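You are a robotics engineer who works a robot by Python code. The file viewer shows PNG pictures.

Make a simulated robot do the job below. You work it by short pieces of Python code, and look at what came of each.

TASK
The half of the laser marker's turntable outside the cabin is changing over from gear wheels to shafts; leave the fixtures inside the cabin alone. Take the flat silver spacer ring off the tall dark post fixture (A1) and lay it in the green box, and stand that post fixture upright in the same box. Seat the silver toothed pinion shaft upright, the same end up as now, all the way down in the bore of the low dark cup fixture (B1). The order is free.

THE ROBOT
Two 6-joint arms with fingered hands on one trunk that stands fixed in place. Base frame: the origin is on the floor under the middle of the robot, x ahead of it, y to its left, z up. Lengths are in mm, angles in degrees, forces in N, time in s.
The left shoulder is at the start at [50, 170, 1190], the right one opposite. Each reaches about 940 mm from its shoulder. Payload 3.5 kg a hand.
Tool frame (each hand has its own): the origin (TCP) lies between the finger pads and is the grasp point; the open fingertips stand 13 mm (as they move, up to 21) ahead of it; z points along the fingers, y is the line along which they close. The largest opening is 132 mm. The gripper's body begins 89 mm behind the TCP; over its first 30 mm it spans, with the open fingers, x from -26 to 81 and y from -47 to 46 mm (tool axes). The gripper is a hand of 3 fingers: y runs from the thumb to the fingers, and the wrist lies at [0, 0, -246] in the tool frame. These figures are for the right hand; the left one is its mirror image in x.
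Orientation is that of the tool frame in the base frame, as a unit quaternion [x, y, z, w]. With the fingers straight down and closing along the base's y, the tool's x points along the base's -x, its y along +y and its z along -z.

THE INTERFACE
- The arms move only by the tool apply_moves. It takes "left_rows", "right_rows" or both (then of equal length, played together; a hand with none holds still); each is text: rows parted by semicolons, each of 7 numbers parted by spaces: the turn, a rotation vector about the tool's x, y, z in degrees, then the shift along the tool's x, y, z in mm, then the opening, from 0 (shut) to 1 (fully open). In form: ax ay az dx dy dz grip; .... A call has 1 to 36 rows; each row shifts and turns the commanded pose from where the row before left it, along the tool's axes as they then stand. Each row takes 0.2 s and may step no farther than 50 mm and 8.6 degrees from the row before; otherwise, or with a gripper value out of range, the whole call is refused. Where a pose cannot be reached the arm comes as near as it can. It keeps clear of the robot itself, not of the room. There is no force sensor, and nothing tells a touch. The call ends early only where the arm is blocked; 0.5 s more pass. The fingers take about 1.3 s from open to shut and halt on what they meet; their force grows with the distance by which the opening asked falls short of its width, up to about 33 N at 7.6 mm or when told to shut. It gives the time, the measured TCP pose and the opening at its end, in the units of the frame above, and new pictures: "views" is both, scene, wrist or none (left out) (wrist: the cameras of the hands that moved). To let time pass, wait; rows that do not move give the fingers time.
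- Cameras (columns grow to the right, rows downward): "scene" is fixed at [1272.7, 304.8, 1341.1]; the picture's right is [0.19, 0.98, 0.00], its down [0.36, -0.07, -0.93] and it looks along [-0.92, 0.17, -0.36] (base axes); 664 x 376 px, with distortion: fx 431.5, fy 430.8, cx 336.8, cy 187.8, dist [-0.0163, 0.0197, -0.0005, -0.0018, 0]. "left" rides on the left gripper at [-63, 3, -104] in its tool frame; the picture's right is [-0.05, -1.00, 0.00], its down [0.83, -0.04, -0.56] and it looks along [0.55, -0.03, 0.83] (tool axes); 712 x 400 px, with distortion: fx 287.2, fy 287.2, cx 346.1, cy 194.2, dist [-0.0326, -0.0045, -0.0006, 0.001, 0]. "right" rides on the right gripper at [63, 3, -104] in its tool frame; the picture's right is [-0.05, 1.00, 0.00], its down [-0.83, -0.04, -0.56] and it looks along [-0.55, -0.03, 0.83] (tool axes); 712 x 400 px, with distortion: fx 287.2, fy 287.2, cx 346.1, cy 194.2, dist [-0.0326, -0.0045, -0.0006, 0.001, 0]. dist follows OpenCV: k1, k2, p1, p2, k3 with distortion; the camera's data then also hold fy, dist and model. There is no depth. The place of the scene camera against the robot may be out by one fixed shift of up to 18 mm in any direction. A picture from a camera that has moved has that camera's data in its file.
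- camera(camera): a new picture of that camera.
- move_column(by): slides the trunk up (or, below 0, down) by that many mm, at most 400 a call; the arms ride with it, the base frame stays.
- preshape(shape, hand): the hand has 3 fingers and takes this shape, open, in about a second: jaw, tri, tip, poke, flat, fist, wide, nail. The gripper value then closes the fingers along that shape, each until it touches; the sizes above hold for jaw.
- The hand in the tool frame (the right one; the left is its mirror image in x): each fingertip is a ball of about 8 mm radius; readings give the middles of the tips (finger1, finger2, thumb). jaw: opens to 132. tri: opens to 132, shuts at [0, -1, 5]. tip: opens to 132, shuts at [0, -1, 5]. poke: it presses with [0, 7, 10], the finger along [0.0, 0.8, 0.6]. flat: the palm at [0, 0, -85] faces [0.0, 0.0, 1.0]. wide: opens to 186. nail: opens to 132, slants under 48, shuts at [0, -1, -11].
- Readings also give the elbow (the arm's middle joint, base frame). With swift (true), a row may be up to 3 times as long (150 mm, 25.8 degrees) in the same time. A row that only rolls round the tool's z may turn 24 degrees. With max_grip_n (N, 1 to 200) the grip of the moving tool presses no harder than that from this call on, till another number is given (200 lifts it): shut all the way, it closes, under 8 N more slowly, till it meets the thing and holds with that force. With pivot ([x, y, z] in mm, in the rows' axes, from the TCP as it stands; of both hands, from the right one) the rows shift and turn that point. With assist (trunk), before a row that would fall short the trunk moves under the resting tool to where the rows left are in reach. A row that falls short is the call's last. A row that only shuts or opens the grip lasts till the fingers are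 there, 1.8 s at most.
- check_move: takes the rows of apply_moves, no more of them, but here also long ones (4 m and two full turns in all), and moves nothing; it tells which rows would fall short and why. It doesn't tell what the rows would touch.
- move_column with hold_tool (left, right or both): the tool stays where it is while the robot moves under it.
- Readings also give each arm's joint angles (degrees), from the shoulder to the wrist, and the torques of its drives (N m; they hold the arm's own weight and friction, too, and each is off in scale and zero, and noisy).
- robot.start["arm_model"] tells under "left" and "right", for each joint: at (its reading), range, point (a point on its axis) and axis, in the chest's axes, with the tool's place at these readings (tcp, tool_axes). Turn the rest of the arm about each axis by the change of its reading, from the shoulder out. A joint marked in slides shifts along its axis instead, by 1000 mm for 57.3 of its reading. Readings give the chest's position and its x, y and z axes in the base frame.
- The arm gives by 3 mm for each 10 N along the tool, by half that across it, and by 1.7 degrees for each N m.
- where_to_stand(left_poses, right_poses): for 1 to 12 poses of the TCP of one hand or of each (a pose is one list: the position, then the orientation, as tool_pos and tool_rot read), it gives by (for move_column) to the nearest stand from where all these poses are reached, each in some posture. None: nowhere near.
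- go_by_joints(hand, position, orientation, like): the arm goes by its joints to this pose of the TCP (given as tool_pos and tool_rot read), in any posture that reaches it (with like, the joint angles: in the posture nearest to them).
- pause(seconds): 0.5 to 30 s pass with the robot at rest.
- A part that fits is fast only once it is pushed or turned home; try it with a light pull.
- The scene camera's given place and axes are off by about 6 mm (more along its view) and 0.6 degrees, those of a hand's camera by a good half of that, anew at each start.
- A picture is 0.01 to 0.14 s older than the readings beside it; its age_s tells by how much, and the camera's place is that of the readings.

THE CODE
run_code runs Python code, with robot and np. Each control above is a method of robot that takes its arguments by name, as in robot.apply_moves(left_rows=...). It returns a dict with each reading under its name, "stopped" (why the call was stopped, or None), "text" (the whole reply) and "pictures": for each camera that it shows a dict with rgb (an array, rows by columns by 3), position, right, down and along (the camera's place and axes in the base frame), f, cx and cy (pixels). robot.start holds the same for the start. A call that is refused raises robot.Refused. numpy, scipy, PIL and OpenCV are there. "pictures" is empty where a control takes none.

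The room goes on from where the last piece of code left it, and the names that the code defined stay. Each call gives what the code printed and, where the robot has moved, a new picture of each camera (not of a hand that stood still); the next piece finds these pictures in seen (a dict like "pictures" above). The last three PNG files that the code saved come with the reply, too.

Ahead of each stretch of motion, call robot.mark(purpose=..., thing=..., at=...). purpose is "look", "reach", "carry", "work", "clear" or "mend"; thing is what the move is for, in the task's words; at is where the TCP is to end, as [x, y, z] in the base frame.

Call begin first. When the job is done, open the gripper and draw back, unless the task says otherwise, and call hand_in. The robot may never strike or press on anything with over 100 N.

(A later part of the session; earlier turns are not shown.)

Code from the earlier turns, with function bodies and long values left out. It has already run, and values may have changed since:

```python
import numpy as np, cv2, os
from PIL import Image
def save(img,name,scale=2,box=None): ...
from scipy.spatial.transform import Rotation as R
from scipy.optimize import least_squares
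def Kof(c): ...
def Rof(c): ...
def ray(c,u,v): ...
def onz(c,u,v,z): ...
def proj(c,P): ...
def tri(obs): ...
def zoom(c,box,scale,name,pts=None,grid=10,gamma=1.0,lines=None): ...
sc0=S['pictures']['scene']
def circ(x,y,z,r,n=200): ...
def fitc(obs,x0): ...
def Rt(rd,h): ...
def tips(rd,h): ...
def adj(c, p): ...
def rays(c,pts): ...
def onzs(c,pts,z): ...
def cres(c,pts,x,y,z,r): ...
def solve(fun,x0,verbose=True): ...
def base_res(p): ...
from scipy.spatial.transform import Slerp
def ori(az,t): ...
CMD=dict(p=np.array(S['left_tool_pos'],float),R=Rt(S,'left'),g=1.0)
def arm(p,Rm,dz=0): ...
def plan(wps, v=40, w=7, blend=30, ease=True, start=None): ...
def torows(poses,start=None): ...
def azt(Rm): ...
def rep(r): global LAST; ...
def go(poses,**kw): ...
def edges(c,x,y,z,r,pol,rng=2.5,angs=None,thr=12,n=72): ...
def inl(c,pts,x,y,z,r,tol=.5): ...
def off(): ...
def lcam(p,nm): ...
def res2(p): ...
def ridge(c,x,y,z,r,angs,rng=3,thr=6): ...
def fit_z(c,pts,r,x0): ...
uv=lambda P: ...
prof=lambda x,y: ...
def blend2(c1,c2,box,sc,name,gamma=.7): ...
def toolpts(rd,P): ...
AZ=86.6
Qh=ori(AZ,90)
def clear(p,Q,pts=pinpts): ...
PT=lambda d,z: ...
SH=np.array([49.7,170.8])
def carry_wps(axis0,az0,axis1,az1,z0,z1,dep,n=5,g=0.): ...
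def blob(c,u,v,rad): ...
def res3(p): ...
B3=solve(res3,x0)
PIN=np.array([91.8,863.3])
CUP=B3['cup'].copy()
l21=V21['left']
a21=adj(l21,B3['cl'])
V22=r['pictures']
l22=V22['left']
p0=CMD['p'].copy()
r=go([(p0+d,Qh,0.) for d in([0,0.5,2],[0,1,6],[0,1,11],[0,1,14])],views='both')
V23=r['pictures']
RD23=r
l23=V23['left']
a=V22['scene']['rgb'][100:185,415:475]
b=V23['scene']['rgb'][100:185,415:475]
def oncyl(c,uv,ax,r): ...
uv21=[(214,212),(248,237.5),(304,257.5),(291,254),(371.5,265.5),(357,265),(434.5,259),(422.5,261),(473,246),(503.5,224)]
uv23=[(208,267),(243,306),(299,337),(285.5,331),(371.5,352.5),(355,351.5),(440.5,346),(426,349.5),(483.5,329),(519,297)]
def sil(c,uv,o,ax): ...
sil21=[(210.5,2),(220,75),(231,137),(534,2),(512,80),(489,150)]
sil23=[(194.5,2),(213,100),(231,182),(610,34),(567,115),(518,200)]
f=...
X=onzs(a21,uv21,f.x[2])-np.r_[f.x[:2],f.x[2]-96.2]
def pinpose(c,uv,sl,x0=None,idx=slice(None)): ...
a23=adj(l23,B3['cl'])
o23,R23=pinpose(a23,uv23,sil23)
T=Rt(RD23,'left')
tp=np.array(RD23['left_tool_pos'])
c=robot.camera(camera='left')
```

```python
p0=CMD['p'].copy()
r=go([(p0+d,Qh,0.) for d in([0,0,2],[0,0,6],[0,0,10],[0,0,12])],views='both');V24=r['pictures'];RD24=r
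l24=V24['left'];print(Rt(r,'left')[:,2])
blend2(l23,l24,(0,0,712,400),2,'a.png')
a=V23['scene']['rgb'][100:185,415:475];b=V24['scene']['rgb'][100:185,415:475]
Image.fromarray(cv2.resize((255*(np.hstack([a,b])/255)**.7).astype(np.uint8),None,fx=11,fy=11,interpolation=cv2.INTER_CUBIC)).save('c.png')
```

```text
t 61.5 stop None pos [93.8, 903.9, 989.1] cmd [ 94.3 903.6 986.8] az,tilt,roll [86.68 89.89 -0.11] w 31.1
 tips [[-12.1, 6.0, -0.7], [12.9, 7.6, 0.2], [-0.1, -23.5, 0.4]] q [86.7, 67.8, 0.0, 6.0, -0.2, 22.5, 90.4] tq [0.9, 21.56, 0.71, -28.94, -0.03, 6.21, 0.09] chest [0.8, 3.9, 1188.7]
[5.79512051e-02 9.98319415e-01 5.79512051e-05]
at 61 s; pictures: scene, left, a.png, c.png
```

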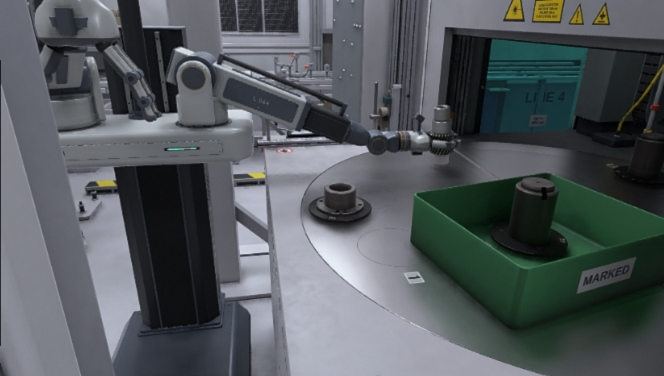

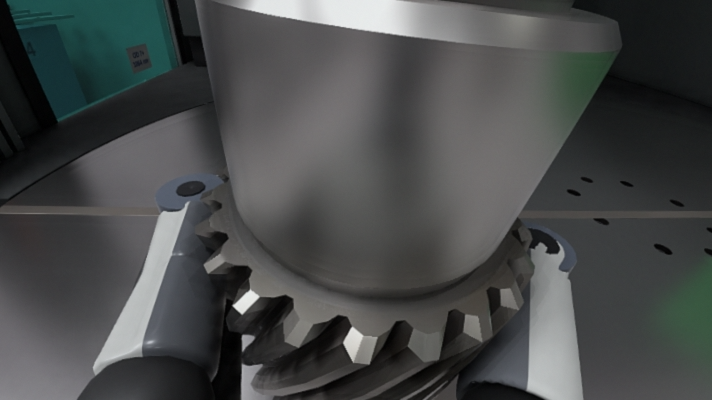

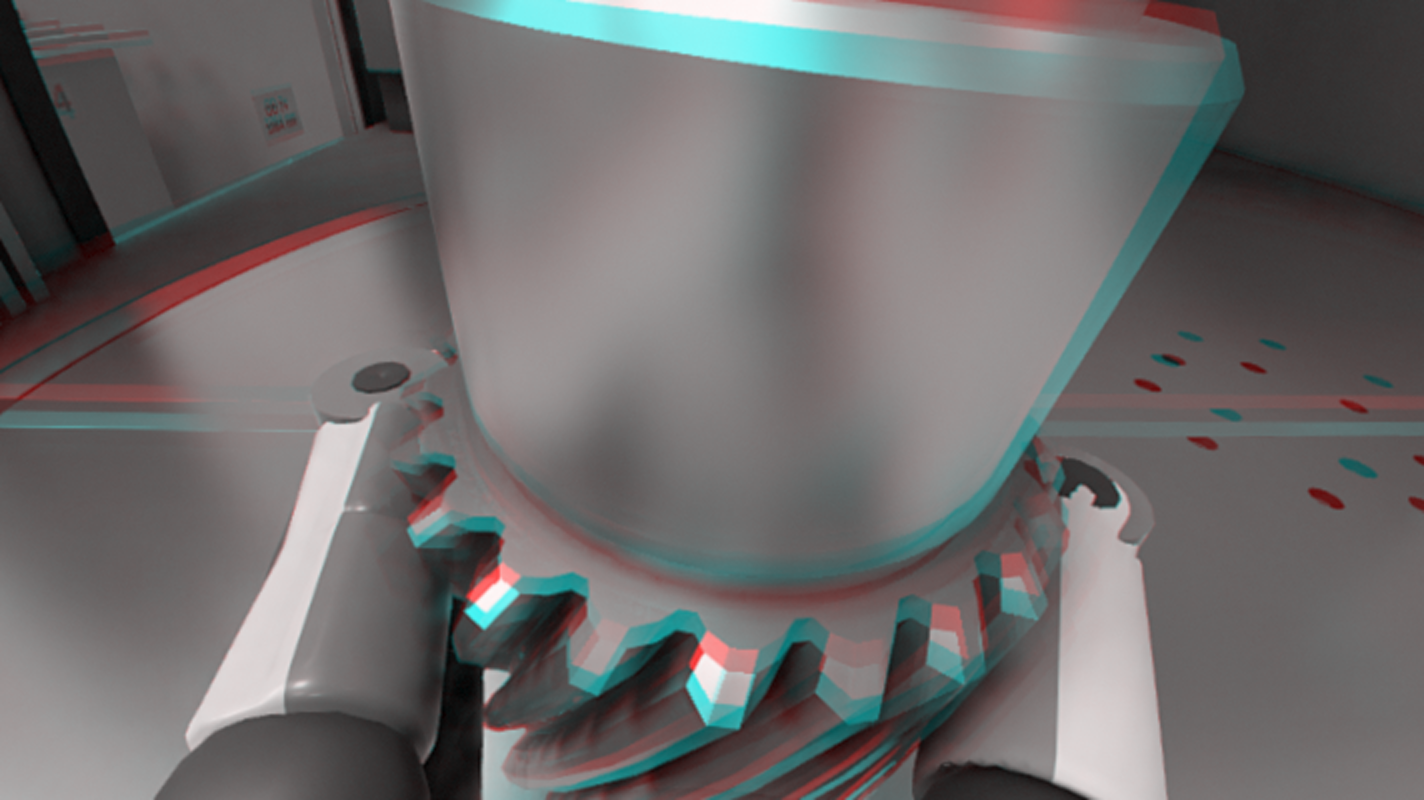

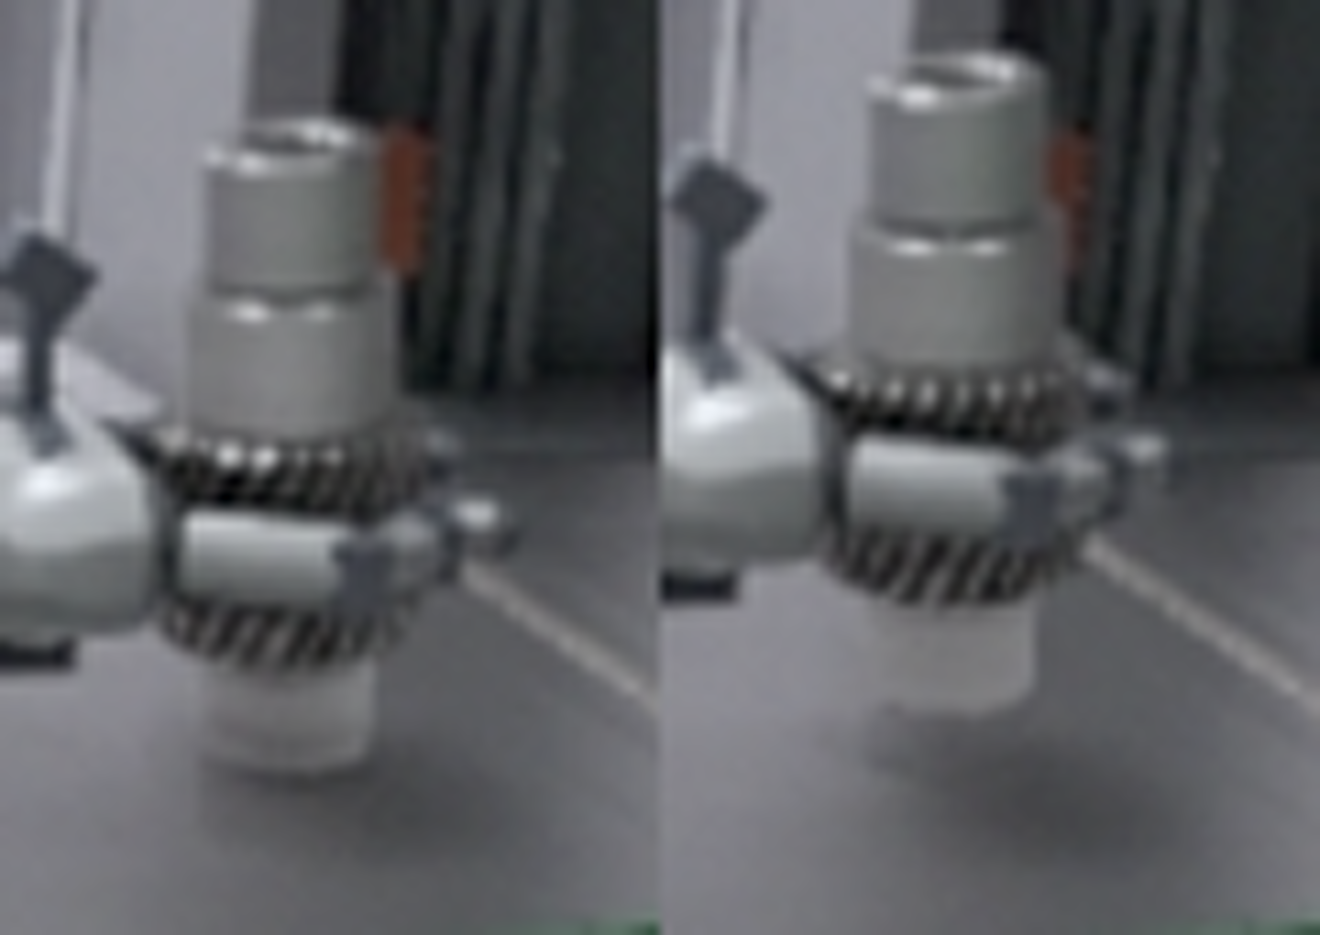

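```python
def track(c0,c1,uv):
    g0=cv2.cvtColor(c0['rgb'],cv2.COLOR_RGB2GRAY);g1=cv2.cvtColor(c1['rgb'],cv2.COLOR_RGB2GRAY)
    q,st,er=cv2.calcOpticalFlowPyrLK(g0,g1,np.float32(uv).reshape(-1,1,2),None,winSize=(25,25),maxLevel=2);return q[:,0].astype(float)
uv24=track(l23,l24,uv23);print(np.round(uv24-uv23,1))
zoom(l24,(170,0,630,400),3,'a.png',gamma=.8,grid=20,pts=uv24)
```

```text
[[-0.1  6.1]
 [-0.7  8. ]
 [-1.6  9.6]
 [-1.1  9.7]
 [-2.1 11.2]
 [-2.3 10.7]
 [-2.1 12.3]
 [-2.2 11.8]
 [-2.  11.8]
 [-0.6 11.9]]
at 61 s; pictures: a.png
```

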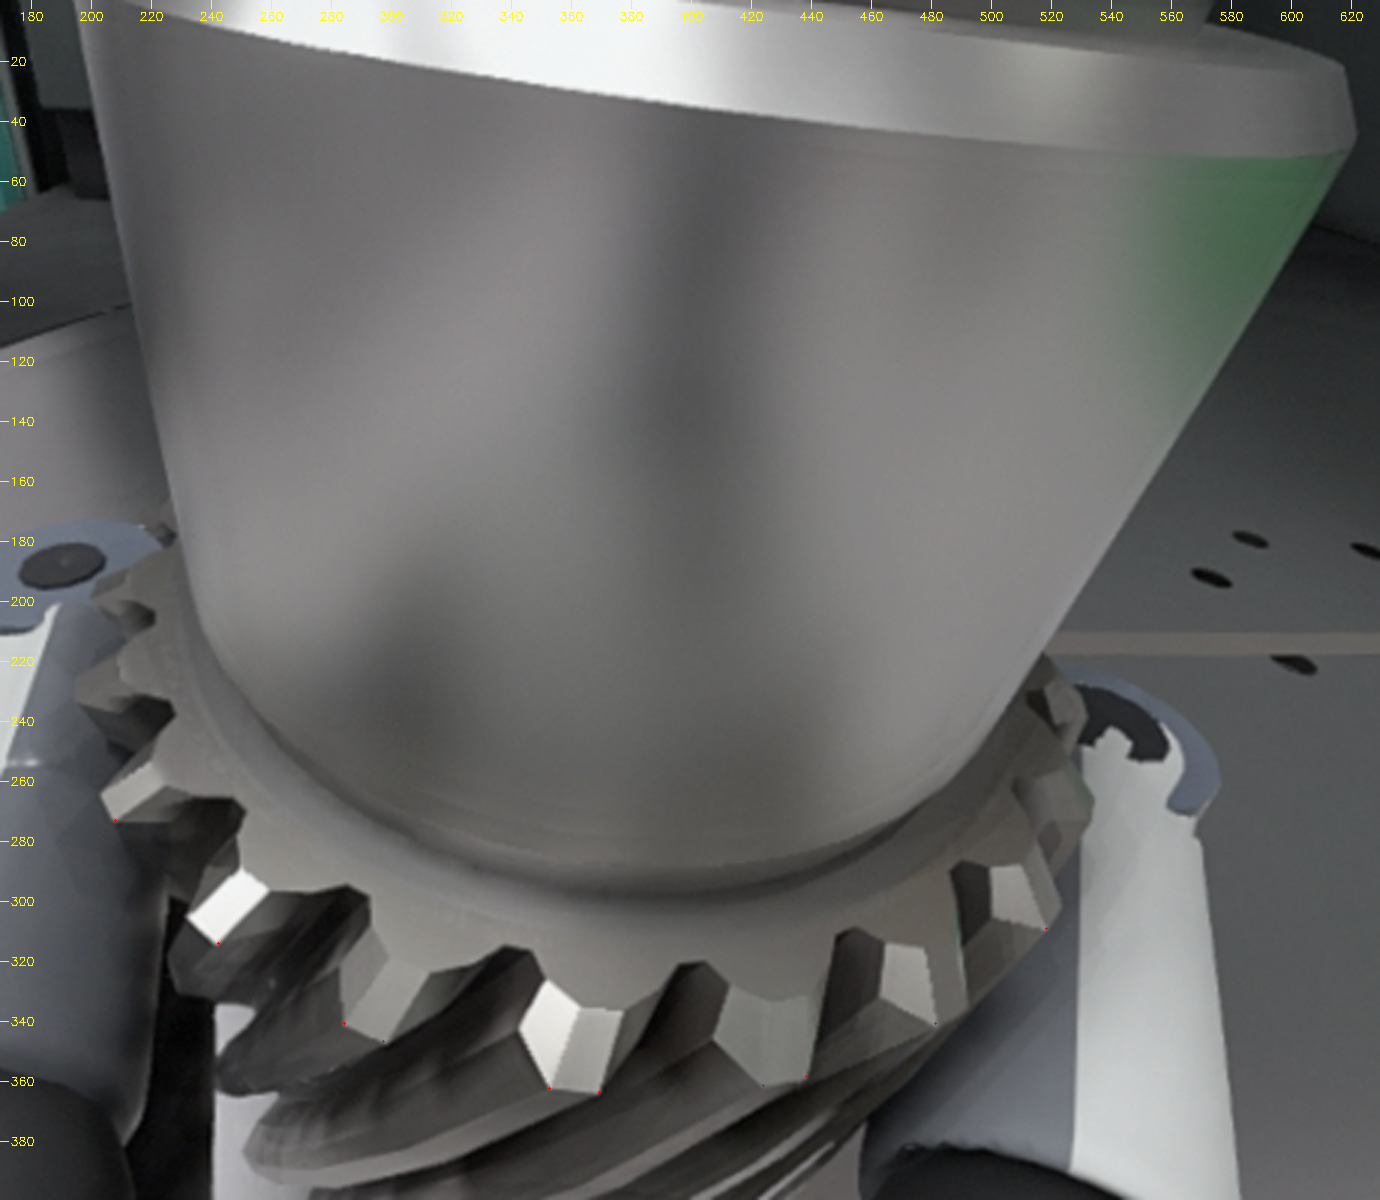

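```python
sil24=[(195.5,2),(214,100),(231,182),(617,55),(571,130),(520,212)]
a24=adj(l24,B3['cl'])
def intool(rd,o,Rm):
    T=Rt(rd,'left');tp=np.array(rd['left_tool_pos']);f=(o-tp)@T;a=Rm[:,2]@T
    print('in tool: foot',np.round(f,1),'axis',np.round(a,3),'gear mid',np.round(f+67*a,1));return f,a
o24,R24=pinpose(a24,uv24,sil24,np.r_[o23+[0,0,17],0.1,0,0])
fT,aT=intool(RD24,o24,R24)
aT=aT+[0,0,-0.004];aT/=np.linalg.norm(aT)
def upright(az,aT):
    Q=ori(az,90);w=Q@aT;ax=np.cross(w,[0,0,1.]);return R.from_rotvec(ax/np.linalg.norm(ax)*np.arcsin(np.linalg.norm(ax))).as_matrix()@Q
Qc=upright(118,aT);print(azt(Qc))
def carry_path(n):
    out=[];Q0=CMD['R'];f0=CMD['p']+Q0@fT;f1=np.r_[CUP,980.]+[1,0.5,-2.5]
    w0=f0[:2]-201*Q0[:2,2]-SH;w1=f1[:2]-207*ori(118,90)[:2,2]-SH
    sm=lambda x:(lambda y:y*y*(3-2*y))(np.clip(x,0,1))
    for i in range(1,n+1):
        f=sm(i/n);az=AZ+(118-AZ)*f
        Qa=ori(az,90);Qb=upright(az,aT);Q=Slerp([0,1],R.from_matrix([Qa,Qb]))(sm(i/n*1.6)).as_matrix()
        a=np.arctan2(w0[1],w0[0])*(1-f)+f*np.arctan2(w1[1],w1[0]);h=np.linalg.norm(w0)*(1-f)+f*np.linalg.norm(w1)
        ft=SH+h*np.array([np.cos(a),np.sin(a)])+(201+6*f)*Qa[:2,2]
        out.append((np.r_[ft,f0[2]+(f1[2]-f0[2])*sm(i/n*1.4)]-Q@fT,Q,0.))
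    return out
ps=carry_path(28)
for p,Q,_ in ps[::2]+[ps[-1]]: print(np.round(p+Q@fT),np.round(p),azt(Q),arm(p,Q))
print(max(np.linalg.norm(a[0]-b[0]) for a,b in zip(ps,ps[1:])))
print(robot.check_move(left_rows=torows(ps+[(ps[-1][0]-[0,0,60],ps[-1][1],0)]))['text'])
```

```text
foot [ 90.1 863.9 921.9] lean x,y deg [ 1.63 -6.45] rms 0.12
in tool: foot [ 67.2   1.5 -40.2] axis [-0.993 -0.037 -0.111] gear mid [  0.7  -1.  -47.6]
[118.12  83.08  -2.12]
[ 92. 863. 920.] [ 96. 903. 987.] [ 8.672e+01  8.993e+01 -2.000e-02] (528, 23)
[105. 860. 923.] [108. 901. 990.] [87.6  89.46 -0.17] (525, 22)
[128. 854. 929.] [130. 895. 995.] [89.25 88.63 -0.42] (520, 22)
[159. 841. 936.] [ 159.  884. 1001.] [91.52 87.57 -0.75] (513, 23)
[195. 821. 944.] [ 192.  865. 1009.] [94.28 86.39 -1.1 ] (505, 28)
[231. 794. 953.] [ 225.  839. 1017.] [97.39 85.24 -1.46] (496, 35)
[265. 758. 961.] [ 256.  803. 1024.] [100.71  84.22  -1.77] (487, 44)
[295. 716. 968.] [ 283.  762. 1031.] [104.09  83.47  -2.  ] (477, 53)
[318. 670. 974.] [ 303.  715. 1036.] [107.39  83.1   -2.11] (467, 63)
[335. 623. 977.] [ 317.  668. 1039.] [110.47  83.08  -2.12] (459, 72)
[345. 580. 978.] [ 325.  623. 1040.] [113.22  83.08  -2.12] (452, 80)
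[350. 542. 978.] [ 329.  585. 1040.] [115.48  83.08  -2.12] (446, 87)
[352. 514. 978.] [ 329.  556. 1040.] [117.12  83.08  -2.12] (442, 92)
[352. 499. 978.] [ 329.  541. 1040.] [118.    83.08  -2.12] (440, 94)
[352. 497. 978.] [ 329.  539. 1040.] [118.12  83.08  -2.12] (439, 95)
25.525837955671342
every row is in reach
left fingertips at the last pose, as now bent (base frame): [[322.0, 536.0, 994.0], [322.0, 534.0, 970.0], [349.0, 550.0, 983.0]]
at 61 s; pictures: scene
```

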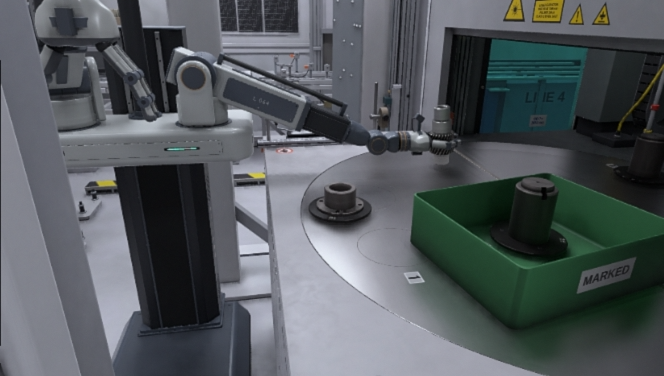

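```python
robot.mark(purpose='carry',thing='pinion shaft',at=[328,538,988])
r=go(ps,views='both');V25=r['pictures'];RD25=r
l25=V25['left'];a25=adj(l25,B3['cl'])
uv25=track(l24,l25,uv24);print(np.round(uv25-uv24,1))
zoom(l25,(170,0,630,400),3,'a.png',gamma=.8,grid=20,pts=uv25)
zoom(V25['scene'],(285,85,405,230),8,'c.png',gamma=.7)
```

```text
t 68.3 stop None pos [329.1, 538.4, 1042.9] cmd [ 328.9  538.9 1039.7] az,tilt,roll [117.99  83.15  -1.72] w 30.2
 tips [[-12.1, 6.0, -0.7], [12.9, 7.6, 0.2], [-1.0, -23.2, 0.7]] q [21.0, 74.4, 0.0, 0.8, 98.2, 94.7, 18.2] tq [0.6, 13.82, 0.64, -20.91, -6.28, 1.86, 0.06] chest [1.9, 3.5, 1189.4]
[[-0.5  3. ]
 [ 2.3 -4.1]
 [-2.5  4.9]
 [-3.7  4.2]
 [ 6.  -9. ]
 [ 5.8 -9.9]
 [-3.7  6.2]
 [-4.   6. ]
 [-2.1  7.2]
 [-0.8  6. ]]
at 68 s; pictures: scene, left, a.png, c.png
```

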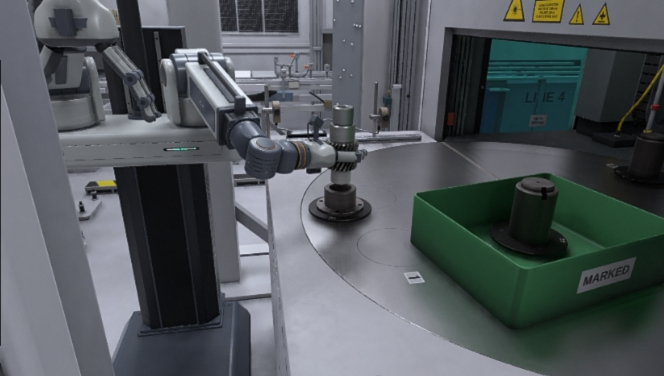

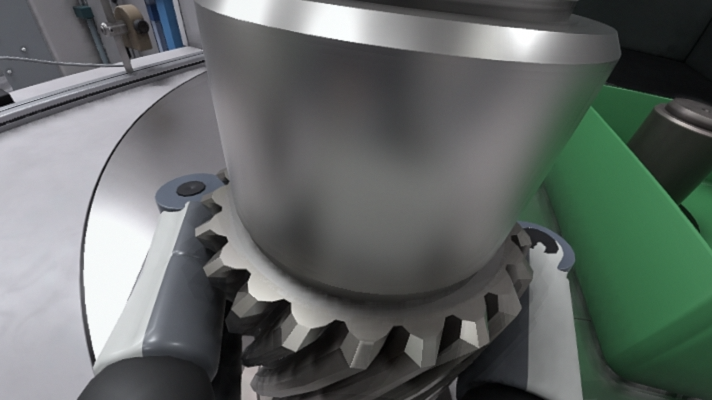

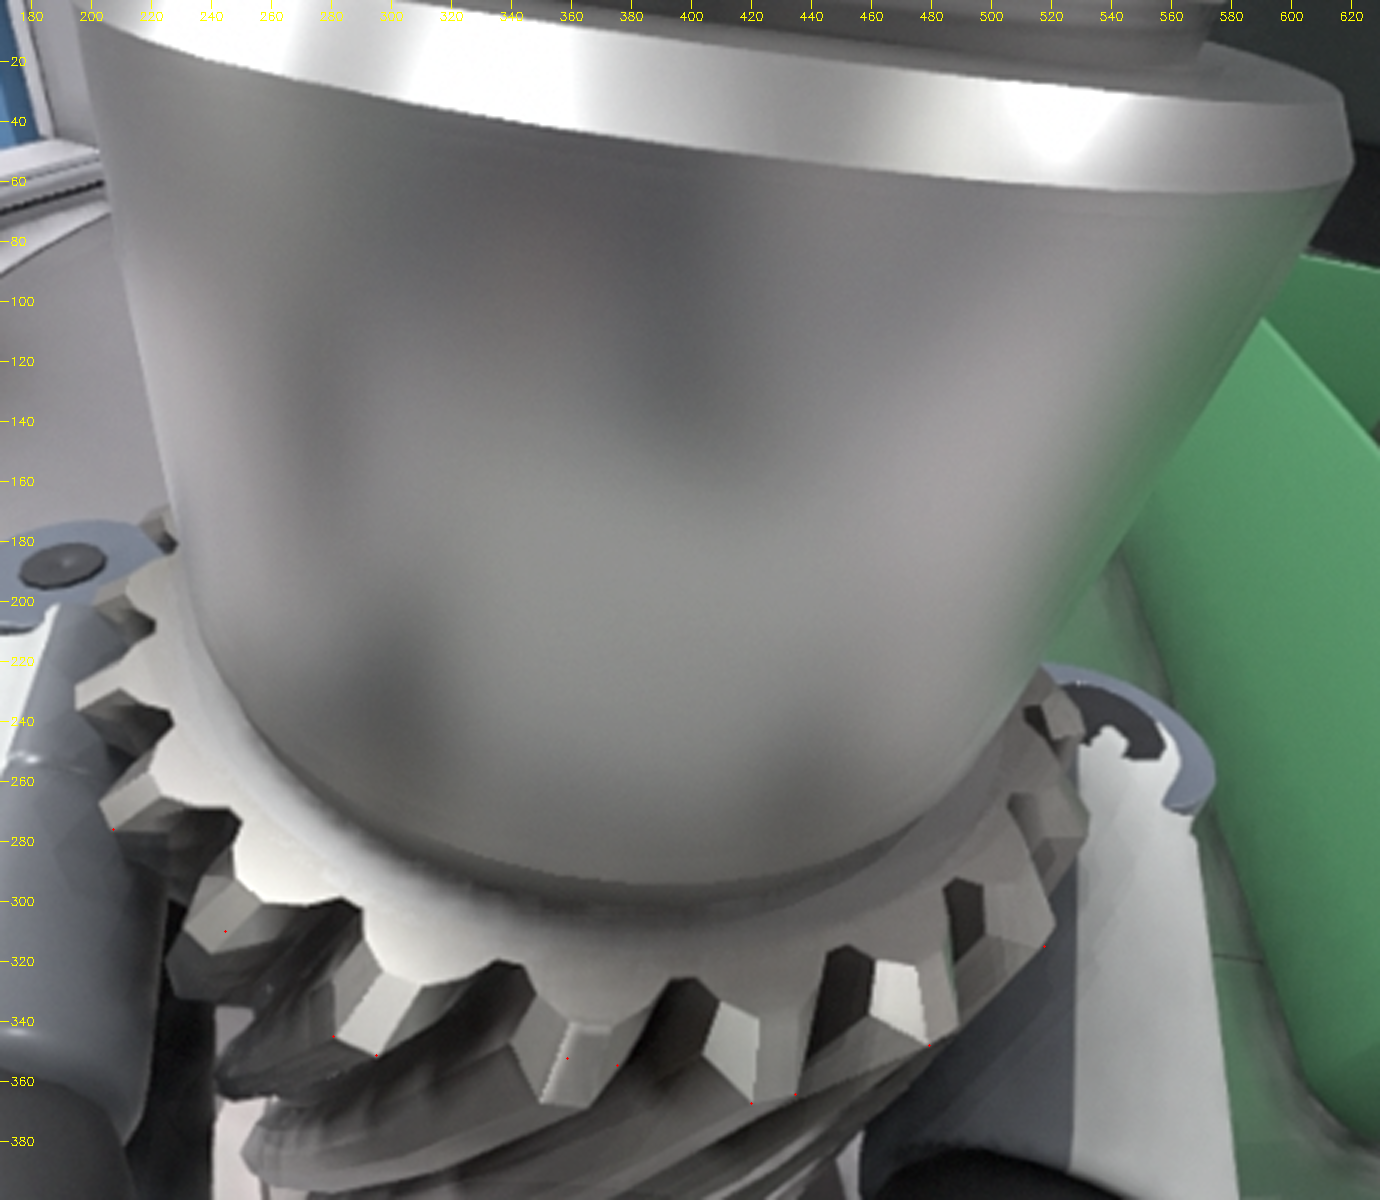

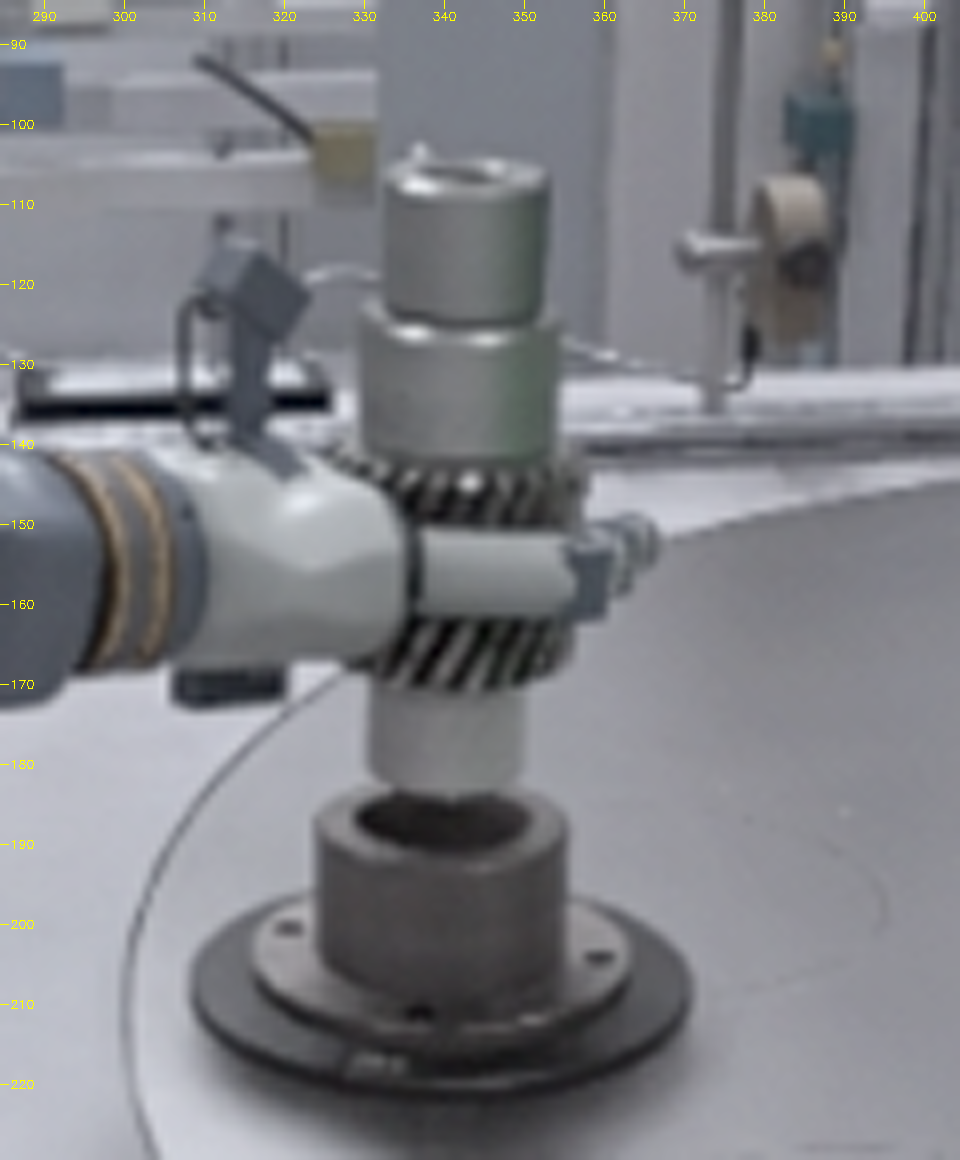

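```python
uv25=np.array([(207.5,276),(240,317.5),(295,351.5),(280.5,345),(365.5,369),(349.5,367),(434.7,364.5),(420,367),(478.5,347.5),(517,315)])
sil25=[(197.5,12),(213.5,105),(227.5,170),(616,62),(569.5,134),(521,210)]
o25,R25=pinpose(a25,uv25,sil25,np.r_[351,497,980,0,0,.55])
fT,aT=intool(RD25,o25,R25)
s3=adj(sc0,B3['cs'])
print('cup',CUP,proj(s3,[[*CUP,962.8],[*CUP,912]]))
print('axis px',proj(s3,[o25+h*R25[:,2] for h in(0,15,115,155,173)]))
print('vertical over cup',proj(s3,[[*CUP,o25[2]+h] for h in(0,15,115,155,173)]))
g=V25['scene']['rgb'].astype(float).mean(2)
def edge1(row,u0,u1):
    v=g[row-1:row+2].mean(0);d=np.abs(np.diff(v));i=u0+np.argmax(d[u0:u1]);w=d[i-1:i+2];return (w@np.arange(i-1,i+2))/w.sum()+.5
for row,a,b in[(113,(330,335),(350,355)),(133,(327,332),(352,357)),(175,(328,333),(348,353)),(178,(328,333),(348,353)),(191,(321,327),(352,358)),(194,(321,327),(352,358))]:
    l,r_=edge1(row,*a),edge1(row,*b);print(row,round(l,2),round(r_,2),'mid',round((l+r_)/2,2),'w',round(r_-l,2))
pp=np.vstack([proj(s3,o25+circ(0,0,h,rr,40)@R25.T) for h,rr in[(1.5,23.3),(37.8,36.5),(172,22.8),(133.5,28.2)]]+[proj(s3,circ(*CUP,962.8,rr,40)) for rr in(26.6,36.1)])
zoom(V25['scene'],(305,95,380,225),10,'c.png',gamma=.7,pts=pp)
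# check the hand camera's pose here against the turntable's rim and the box
zoom(l25,(0,0,712,400),2,'a.png',gamma=.8,grid=50,pts=np.vstack([proj(a25,[q for q in circ(*B3['hol'][:2],899.5,600,720) if 330<q[1]<900 and q[0]<330]),proj(a25,[q for q in circ(*B3['s2'][:2],899.5,77.9,72) if q[0]<520 and q[1]>570])]))
```

```text
foot [351.2 497.1 979.4] lean x,y deg [-0.    0.98] rms 0.13
in tool: foot [ 68.4   1.8 -39.2] axis [-0.994 -0.038 -0.1  ] gear mid [  1.8  -0.8 -45.9]
cup [351.10397512 496.80355421] [[340.00737349 186.86883889]
 [339.82116737 206.73660842]]
axis px [[340.20694301 180.19942035]
 [340.37294219 174.11158625]
 [341.51842282 131.76431573]
 [341.99623462 113.92218584]
 [342.2150518  105.7156471 ]]
vertical over cup [[340.06910193 180.19797838]
 [340.12503632 174.11574648]
 [340.50510906 131.79128904]
 [340.66053657 113.95030034]
 [340.73109191 105.7425991 ]]
113 332.33 353.13 mid 342.73 w 20.81
133 329.19 354.58 mid 341.88 w 25.39
175 330.38 350.16 mid 340.27 w 19.78
178 330.26 350.06 mid 340.16 w 19.8
191 323.91 355.47 mid 339.69 w 31.56
194 323.89 355.43 mid 339.66 w 31.54
at 68 s; pictures: c.png, a.png
```

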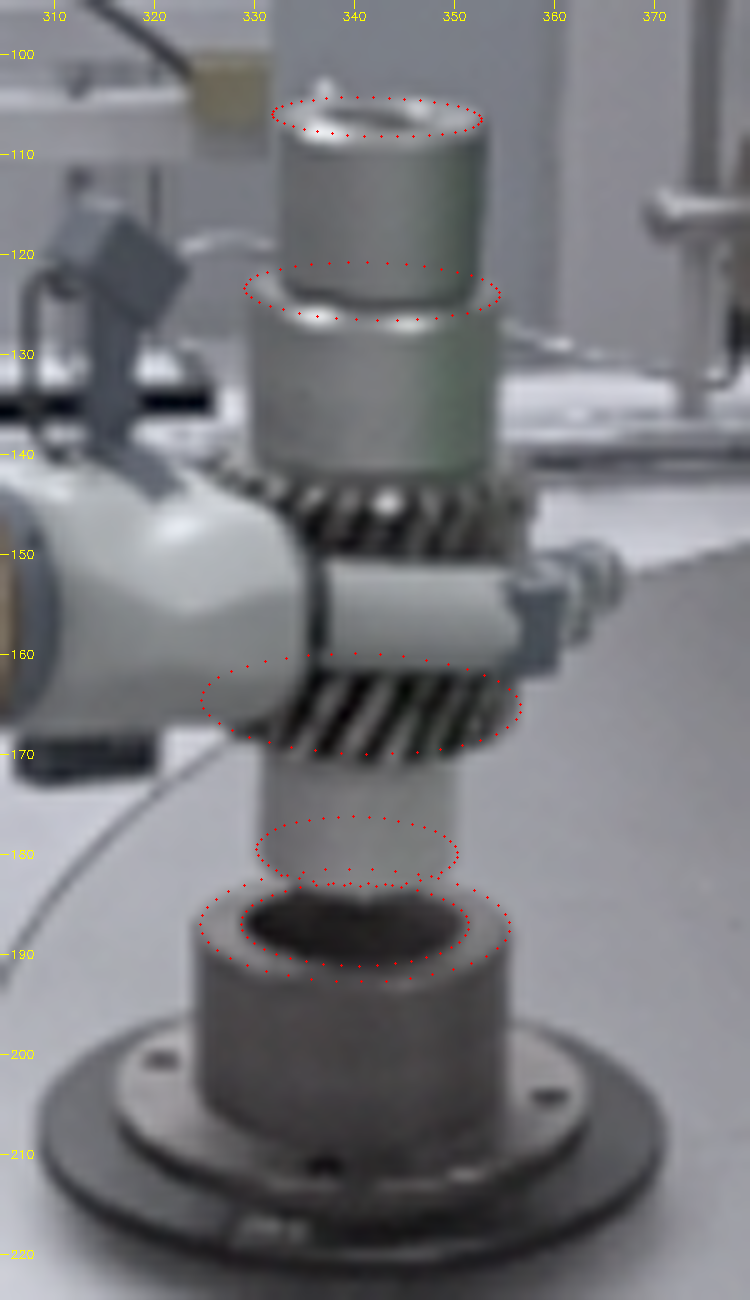

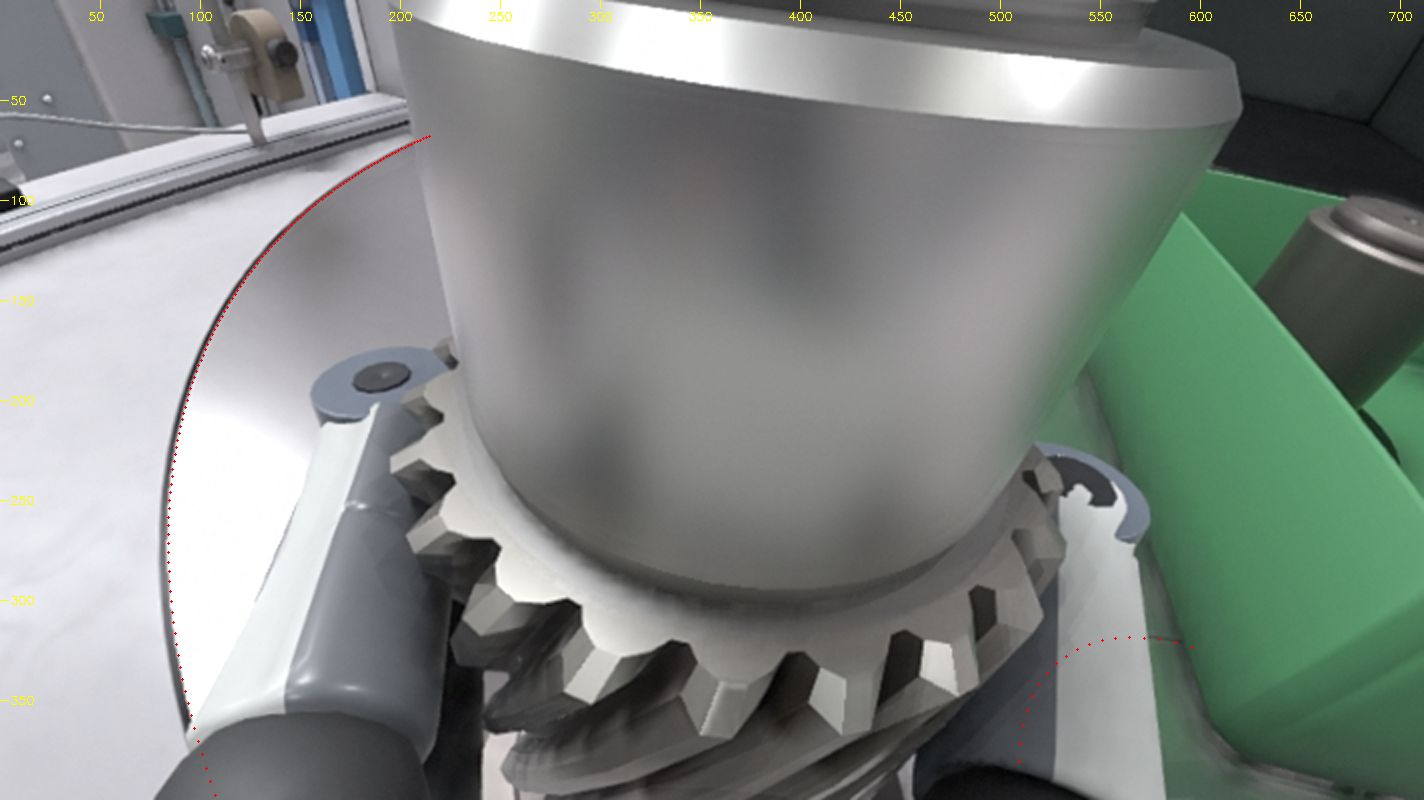

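```python
Q0=CMD['R'].copy();f0=CMD['p']+Q0@fT
Q1=R.from_rotvec([np.radians(1.4),0,0]).as_matrix()@Q0
ps=[]
for dz,f in[(1.5,.3),(5,.7),(10,1),(15,1),(19,1),(23,1),(26,1),(27.5,1)]:
    Q=Slerp([0,1],R.from_matrix([Q0,Q1]))(f).as_matrix();ps.append((f0+[0,-0.6*f,-dz]-Q@fT,Q,0.))
r=go(ps,views='both');V26=r['pictures'];RD26=r
l26=V26['left'];a26=adj(l26,B3['cl'])
print('foot by the arm',np.array(r['left_tool_pos'])+Rt(r,'left')@fT,np.degrees(Rt(r,'left')@aT)[:2])
blend2(l25,l26,(0,0,712,400),2,'a.png')
zoom(V26['scene'],(285,95,405,230),8,'c.png',gamma=.7)
```

```text
t 70.2 stop None pos [328.3, 535.4, 1014.6] cmd [ 328.9  536.8 1013.2] az,tilt,roll [117.88  83.72  -2.67] w 30.2
 tips [[-12.1, 6.0, -0.7], [12.9, 7.6, 0.2], [-1.0, -23.2, 0.7]] q [20.7, 70.5, 0.0, 1.3, 97.6, 94.6, 22.9] tq [0.95, 13.83, 0.07, -25.74, -6.15, 2.26, 0.1] chest [1.9, 3.4, 1189.4]
foot by the arm [350.75694712 495.52100395 950.38650188] [-0.39463076 -0.30185101]
at 70 s; pictures: scene, left, a.png, c.png
```

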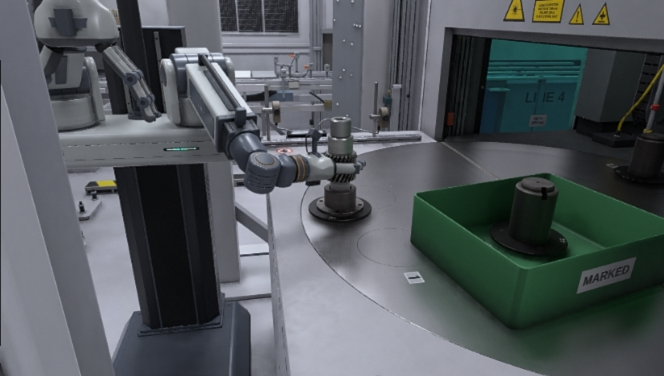

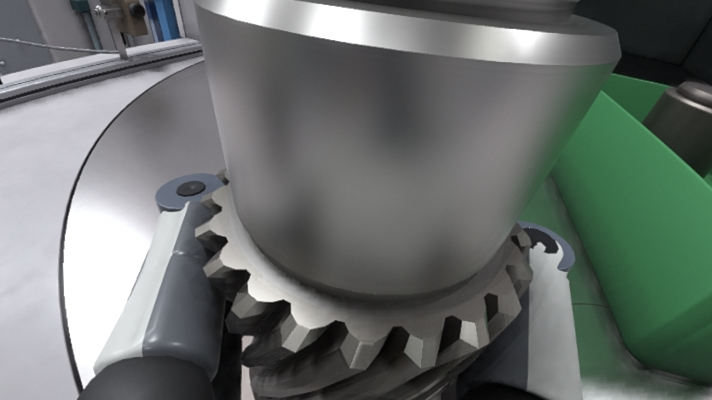

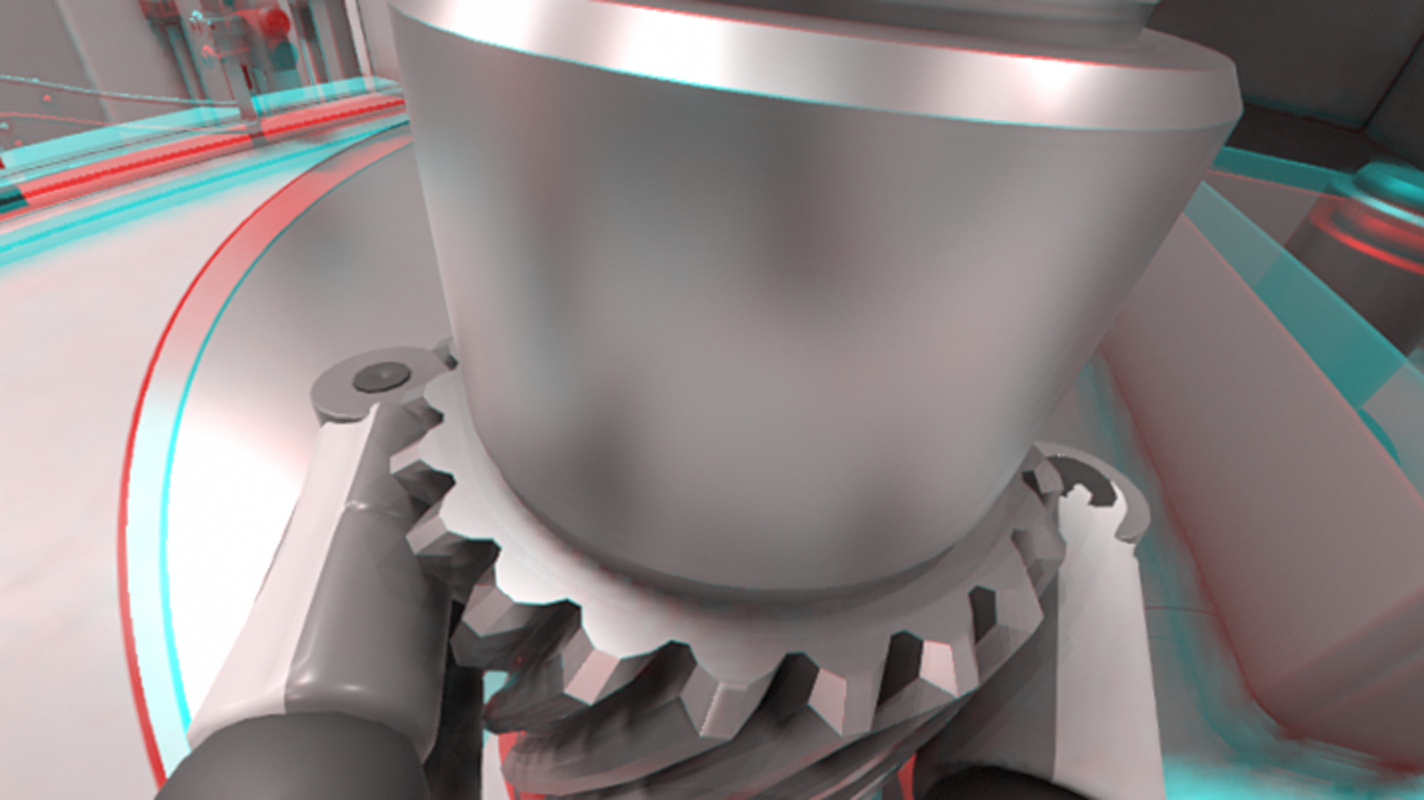

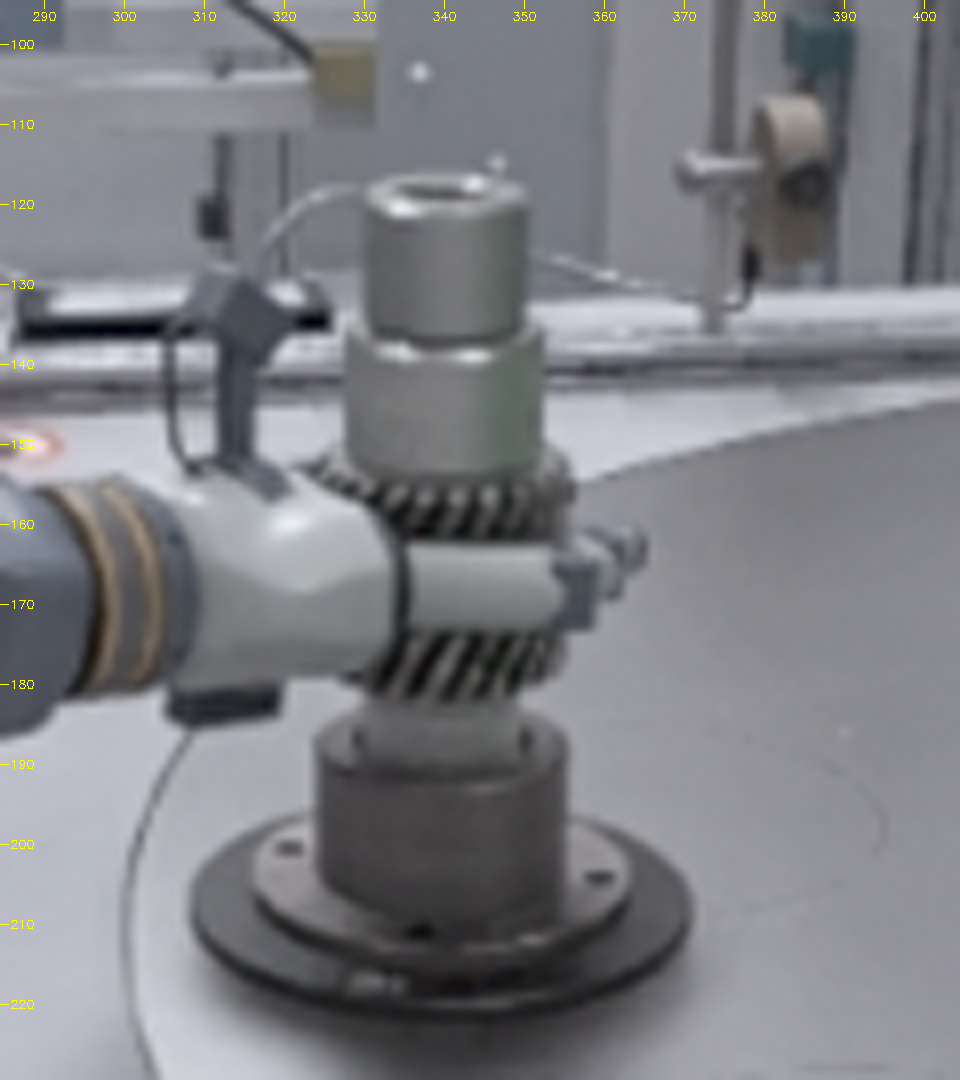

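```python
p0=CMD['p'].copy();Q=CMD['R'].copy()
ps=[(p0+[0.2*min(1,dz/8),0.5*min(1,dz/8),-dz],Q,0.) for dz in(2,7,13,18,22,25,27,28.5)]
r=go(ps,views='both');V27=r['pictures'];RD27=r
l27=V27['left'];a27=adj(l27,B3['cl'])
print('foot by the arm',np.array(r['left_tool_pos'])+Rt(r,'left')@fT,np.degrees(Rt(r,'left')@aT)[:2])
blend2(l26,l27,(0,0,712,400),2,'a.png')
zoom(V27['scene'],(285,95,405,230),8,'c.png',gamma=.7)
```

```text
t 71.9 stop None pos [329.0, 538.2, 991.0] cmd [329.1 537.3 984.7] az,tilt,roll [117.78  83.27  -2.53] w 30.2
 tips [[-12.1, 6.0, -0.7], [12.9, 7.6, 0.2], [-1.0, -23.2, 0.7]] q [20.9, 67.9, 0.0, 1.8, 98.3, 93.8, 25.5] tq [0.88, 8.35, 0.3, -19.33, -2.14, 1.1, 0.15] chest [1.7, 1.3, 1190.0]
foot by the arm [351.52378466 497.65382123 927.22924924] [-0.53673944  0.25057305]
at 72 s; pictures: scene, left, a.png, c.png
```

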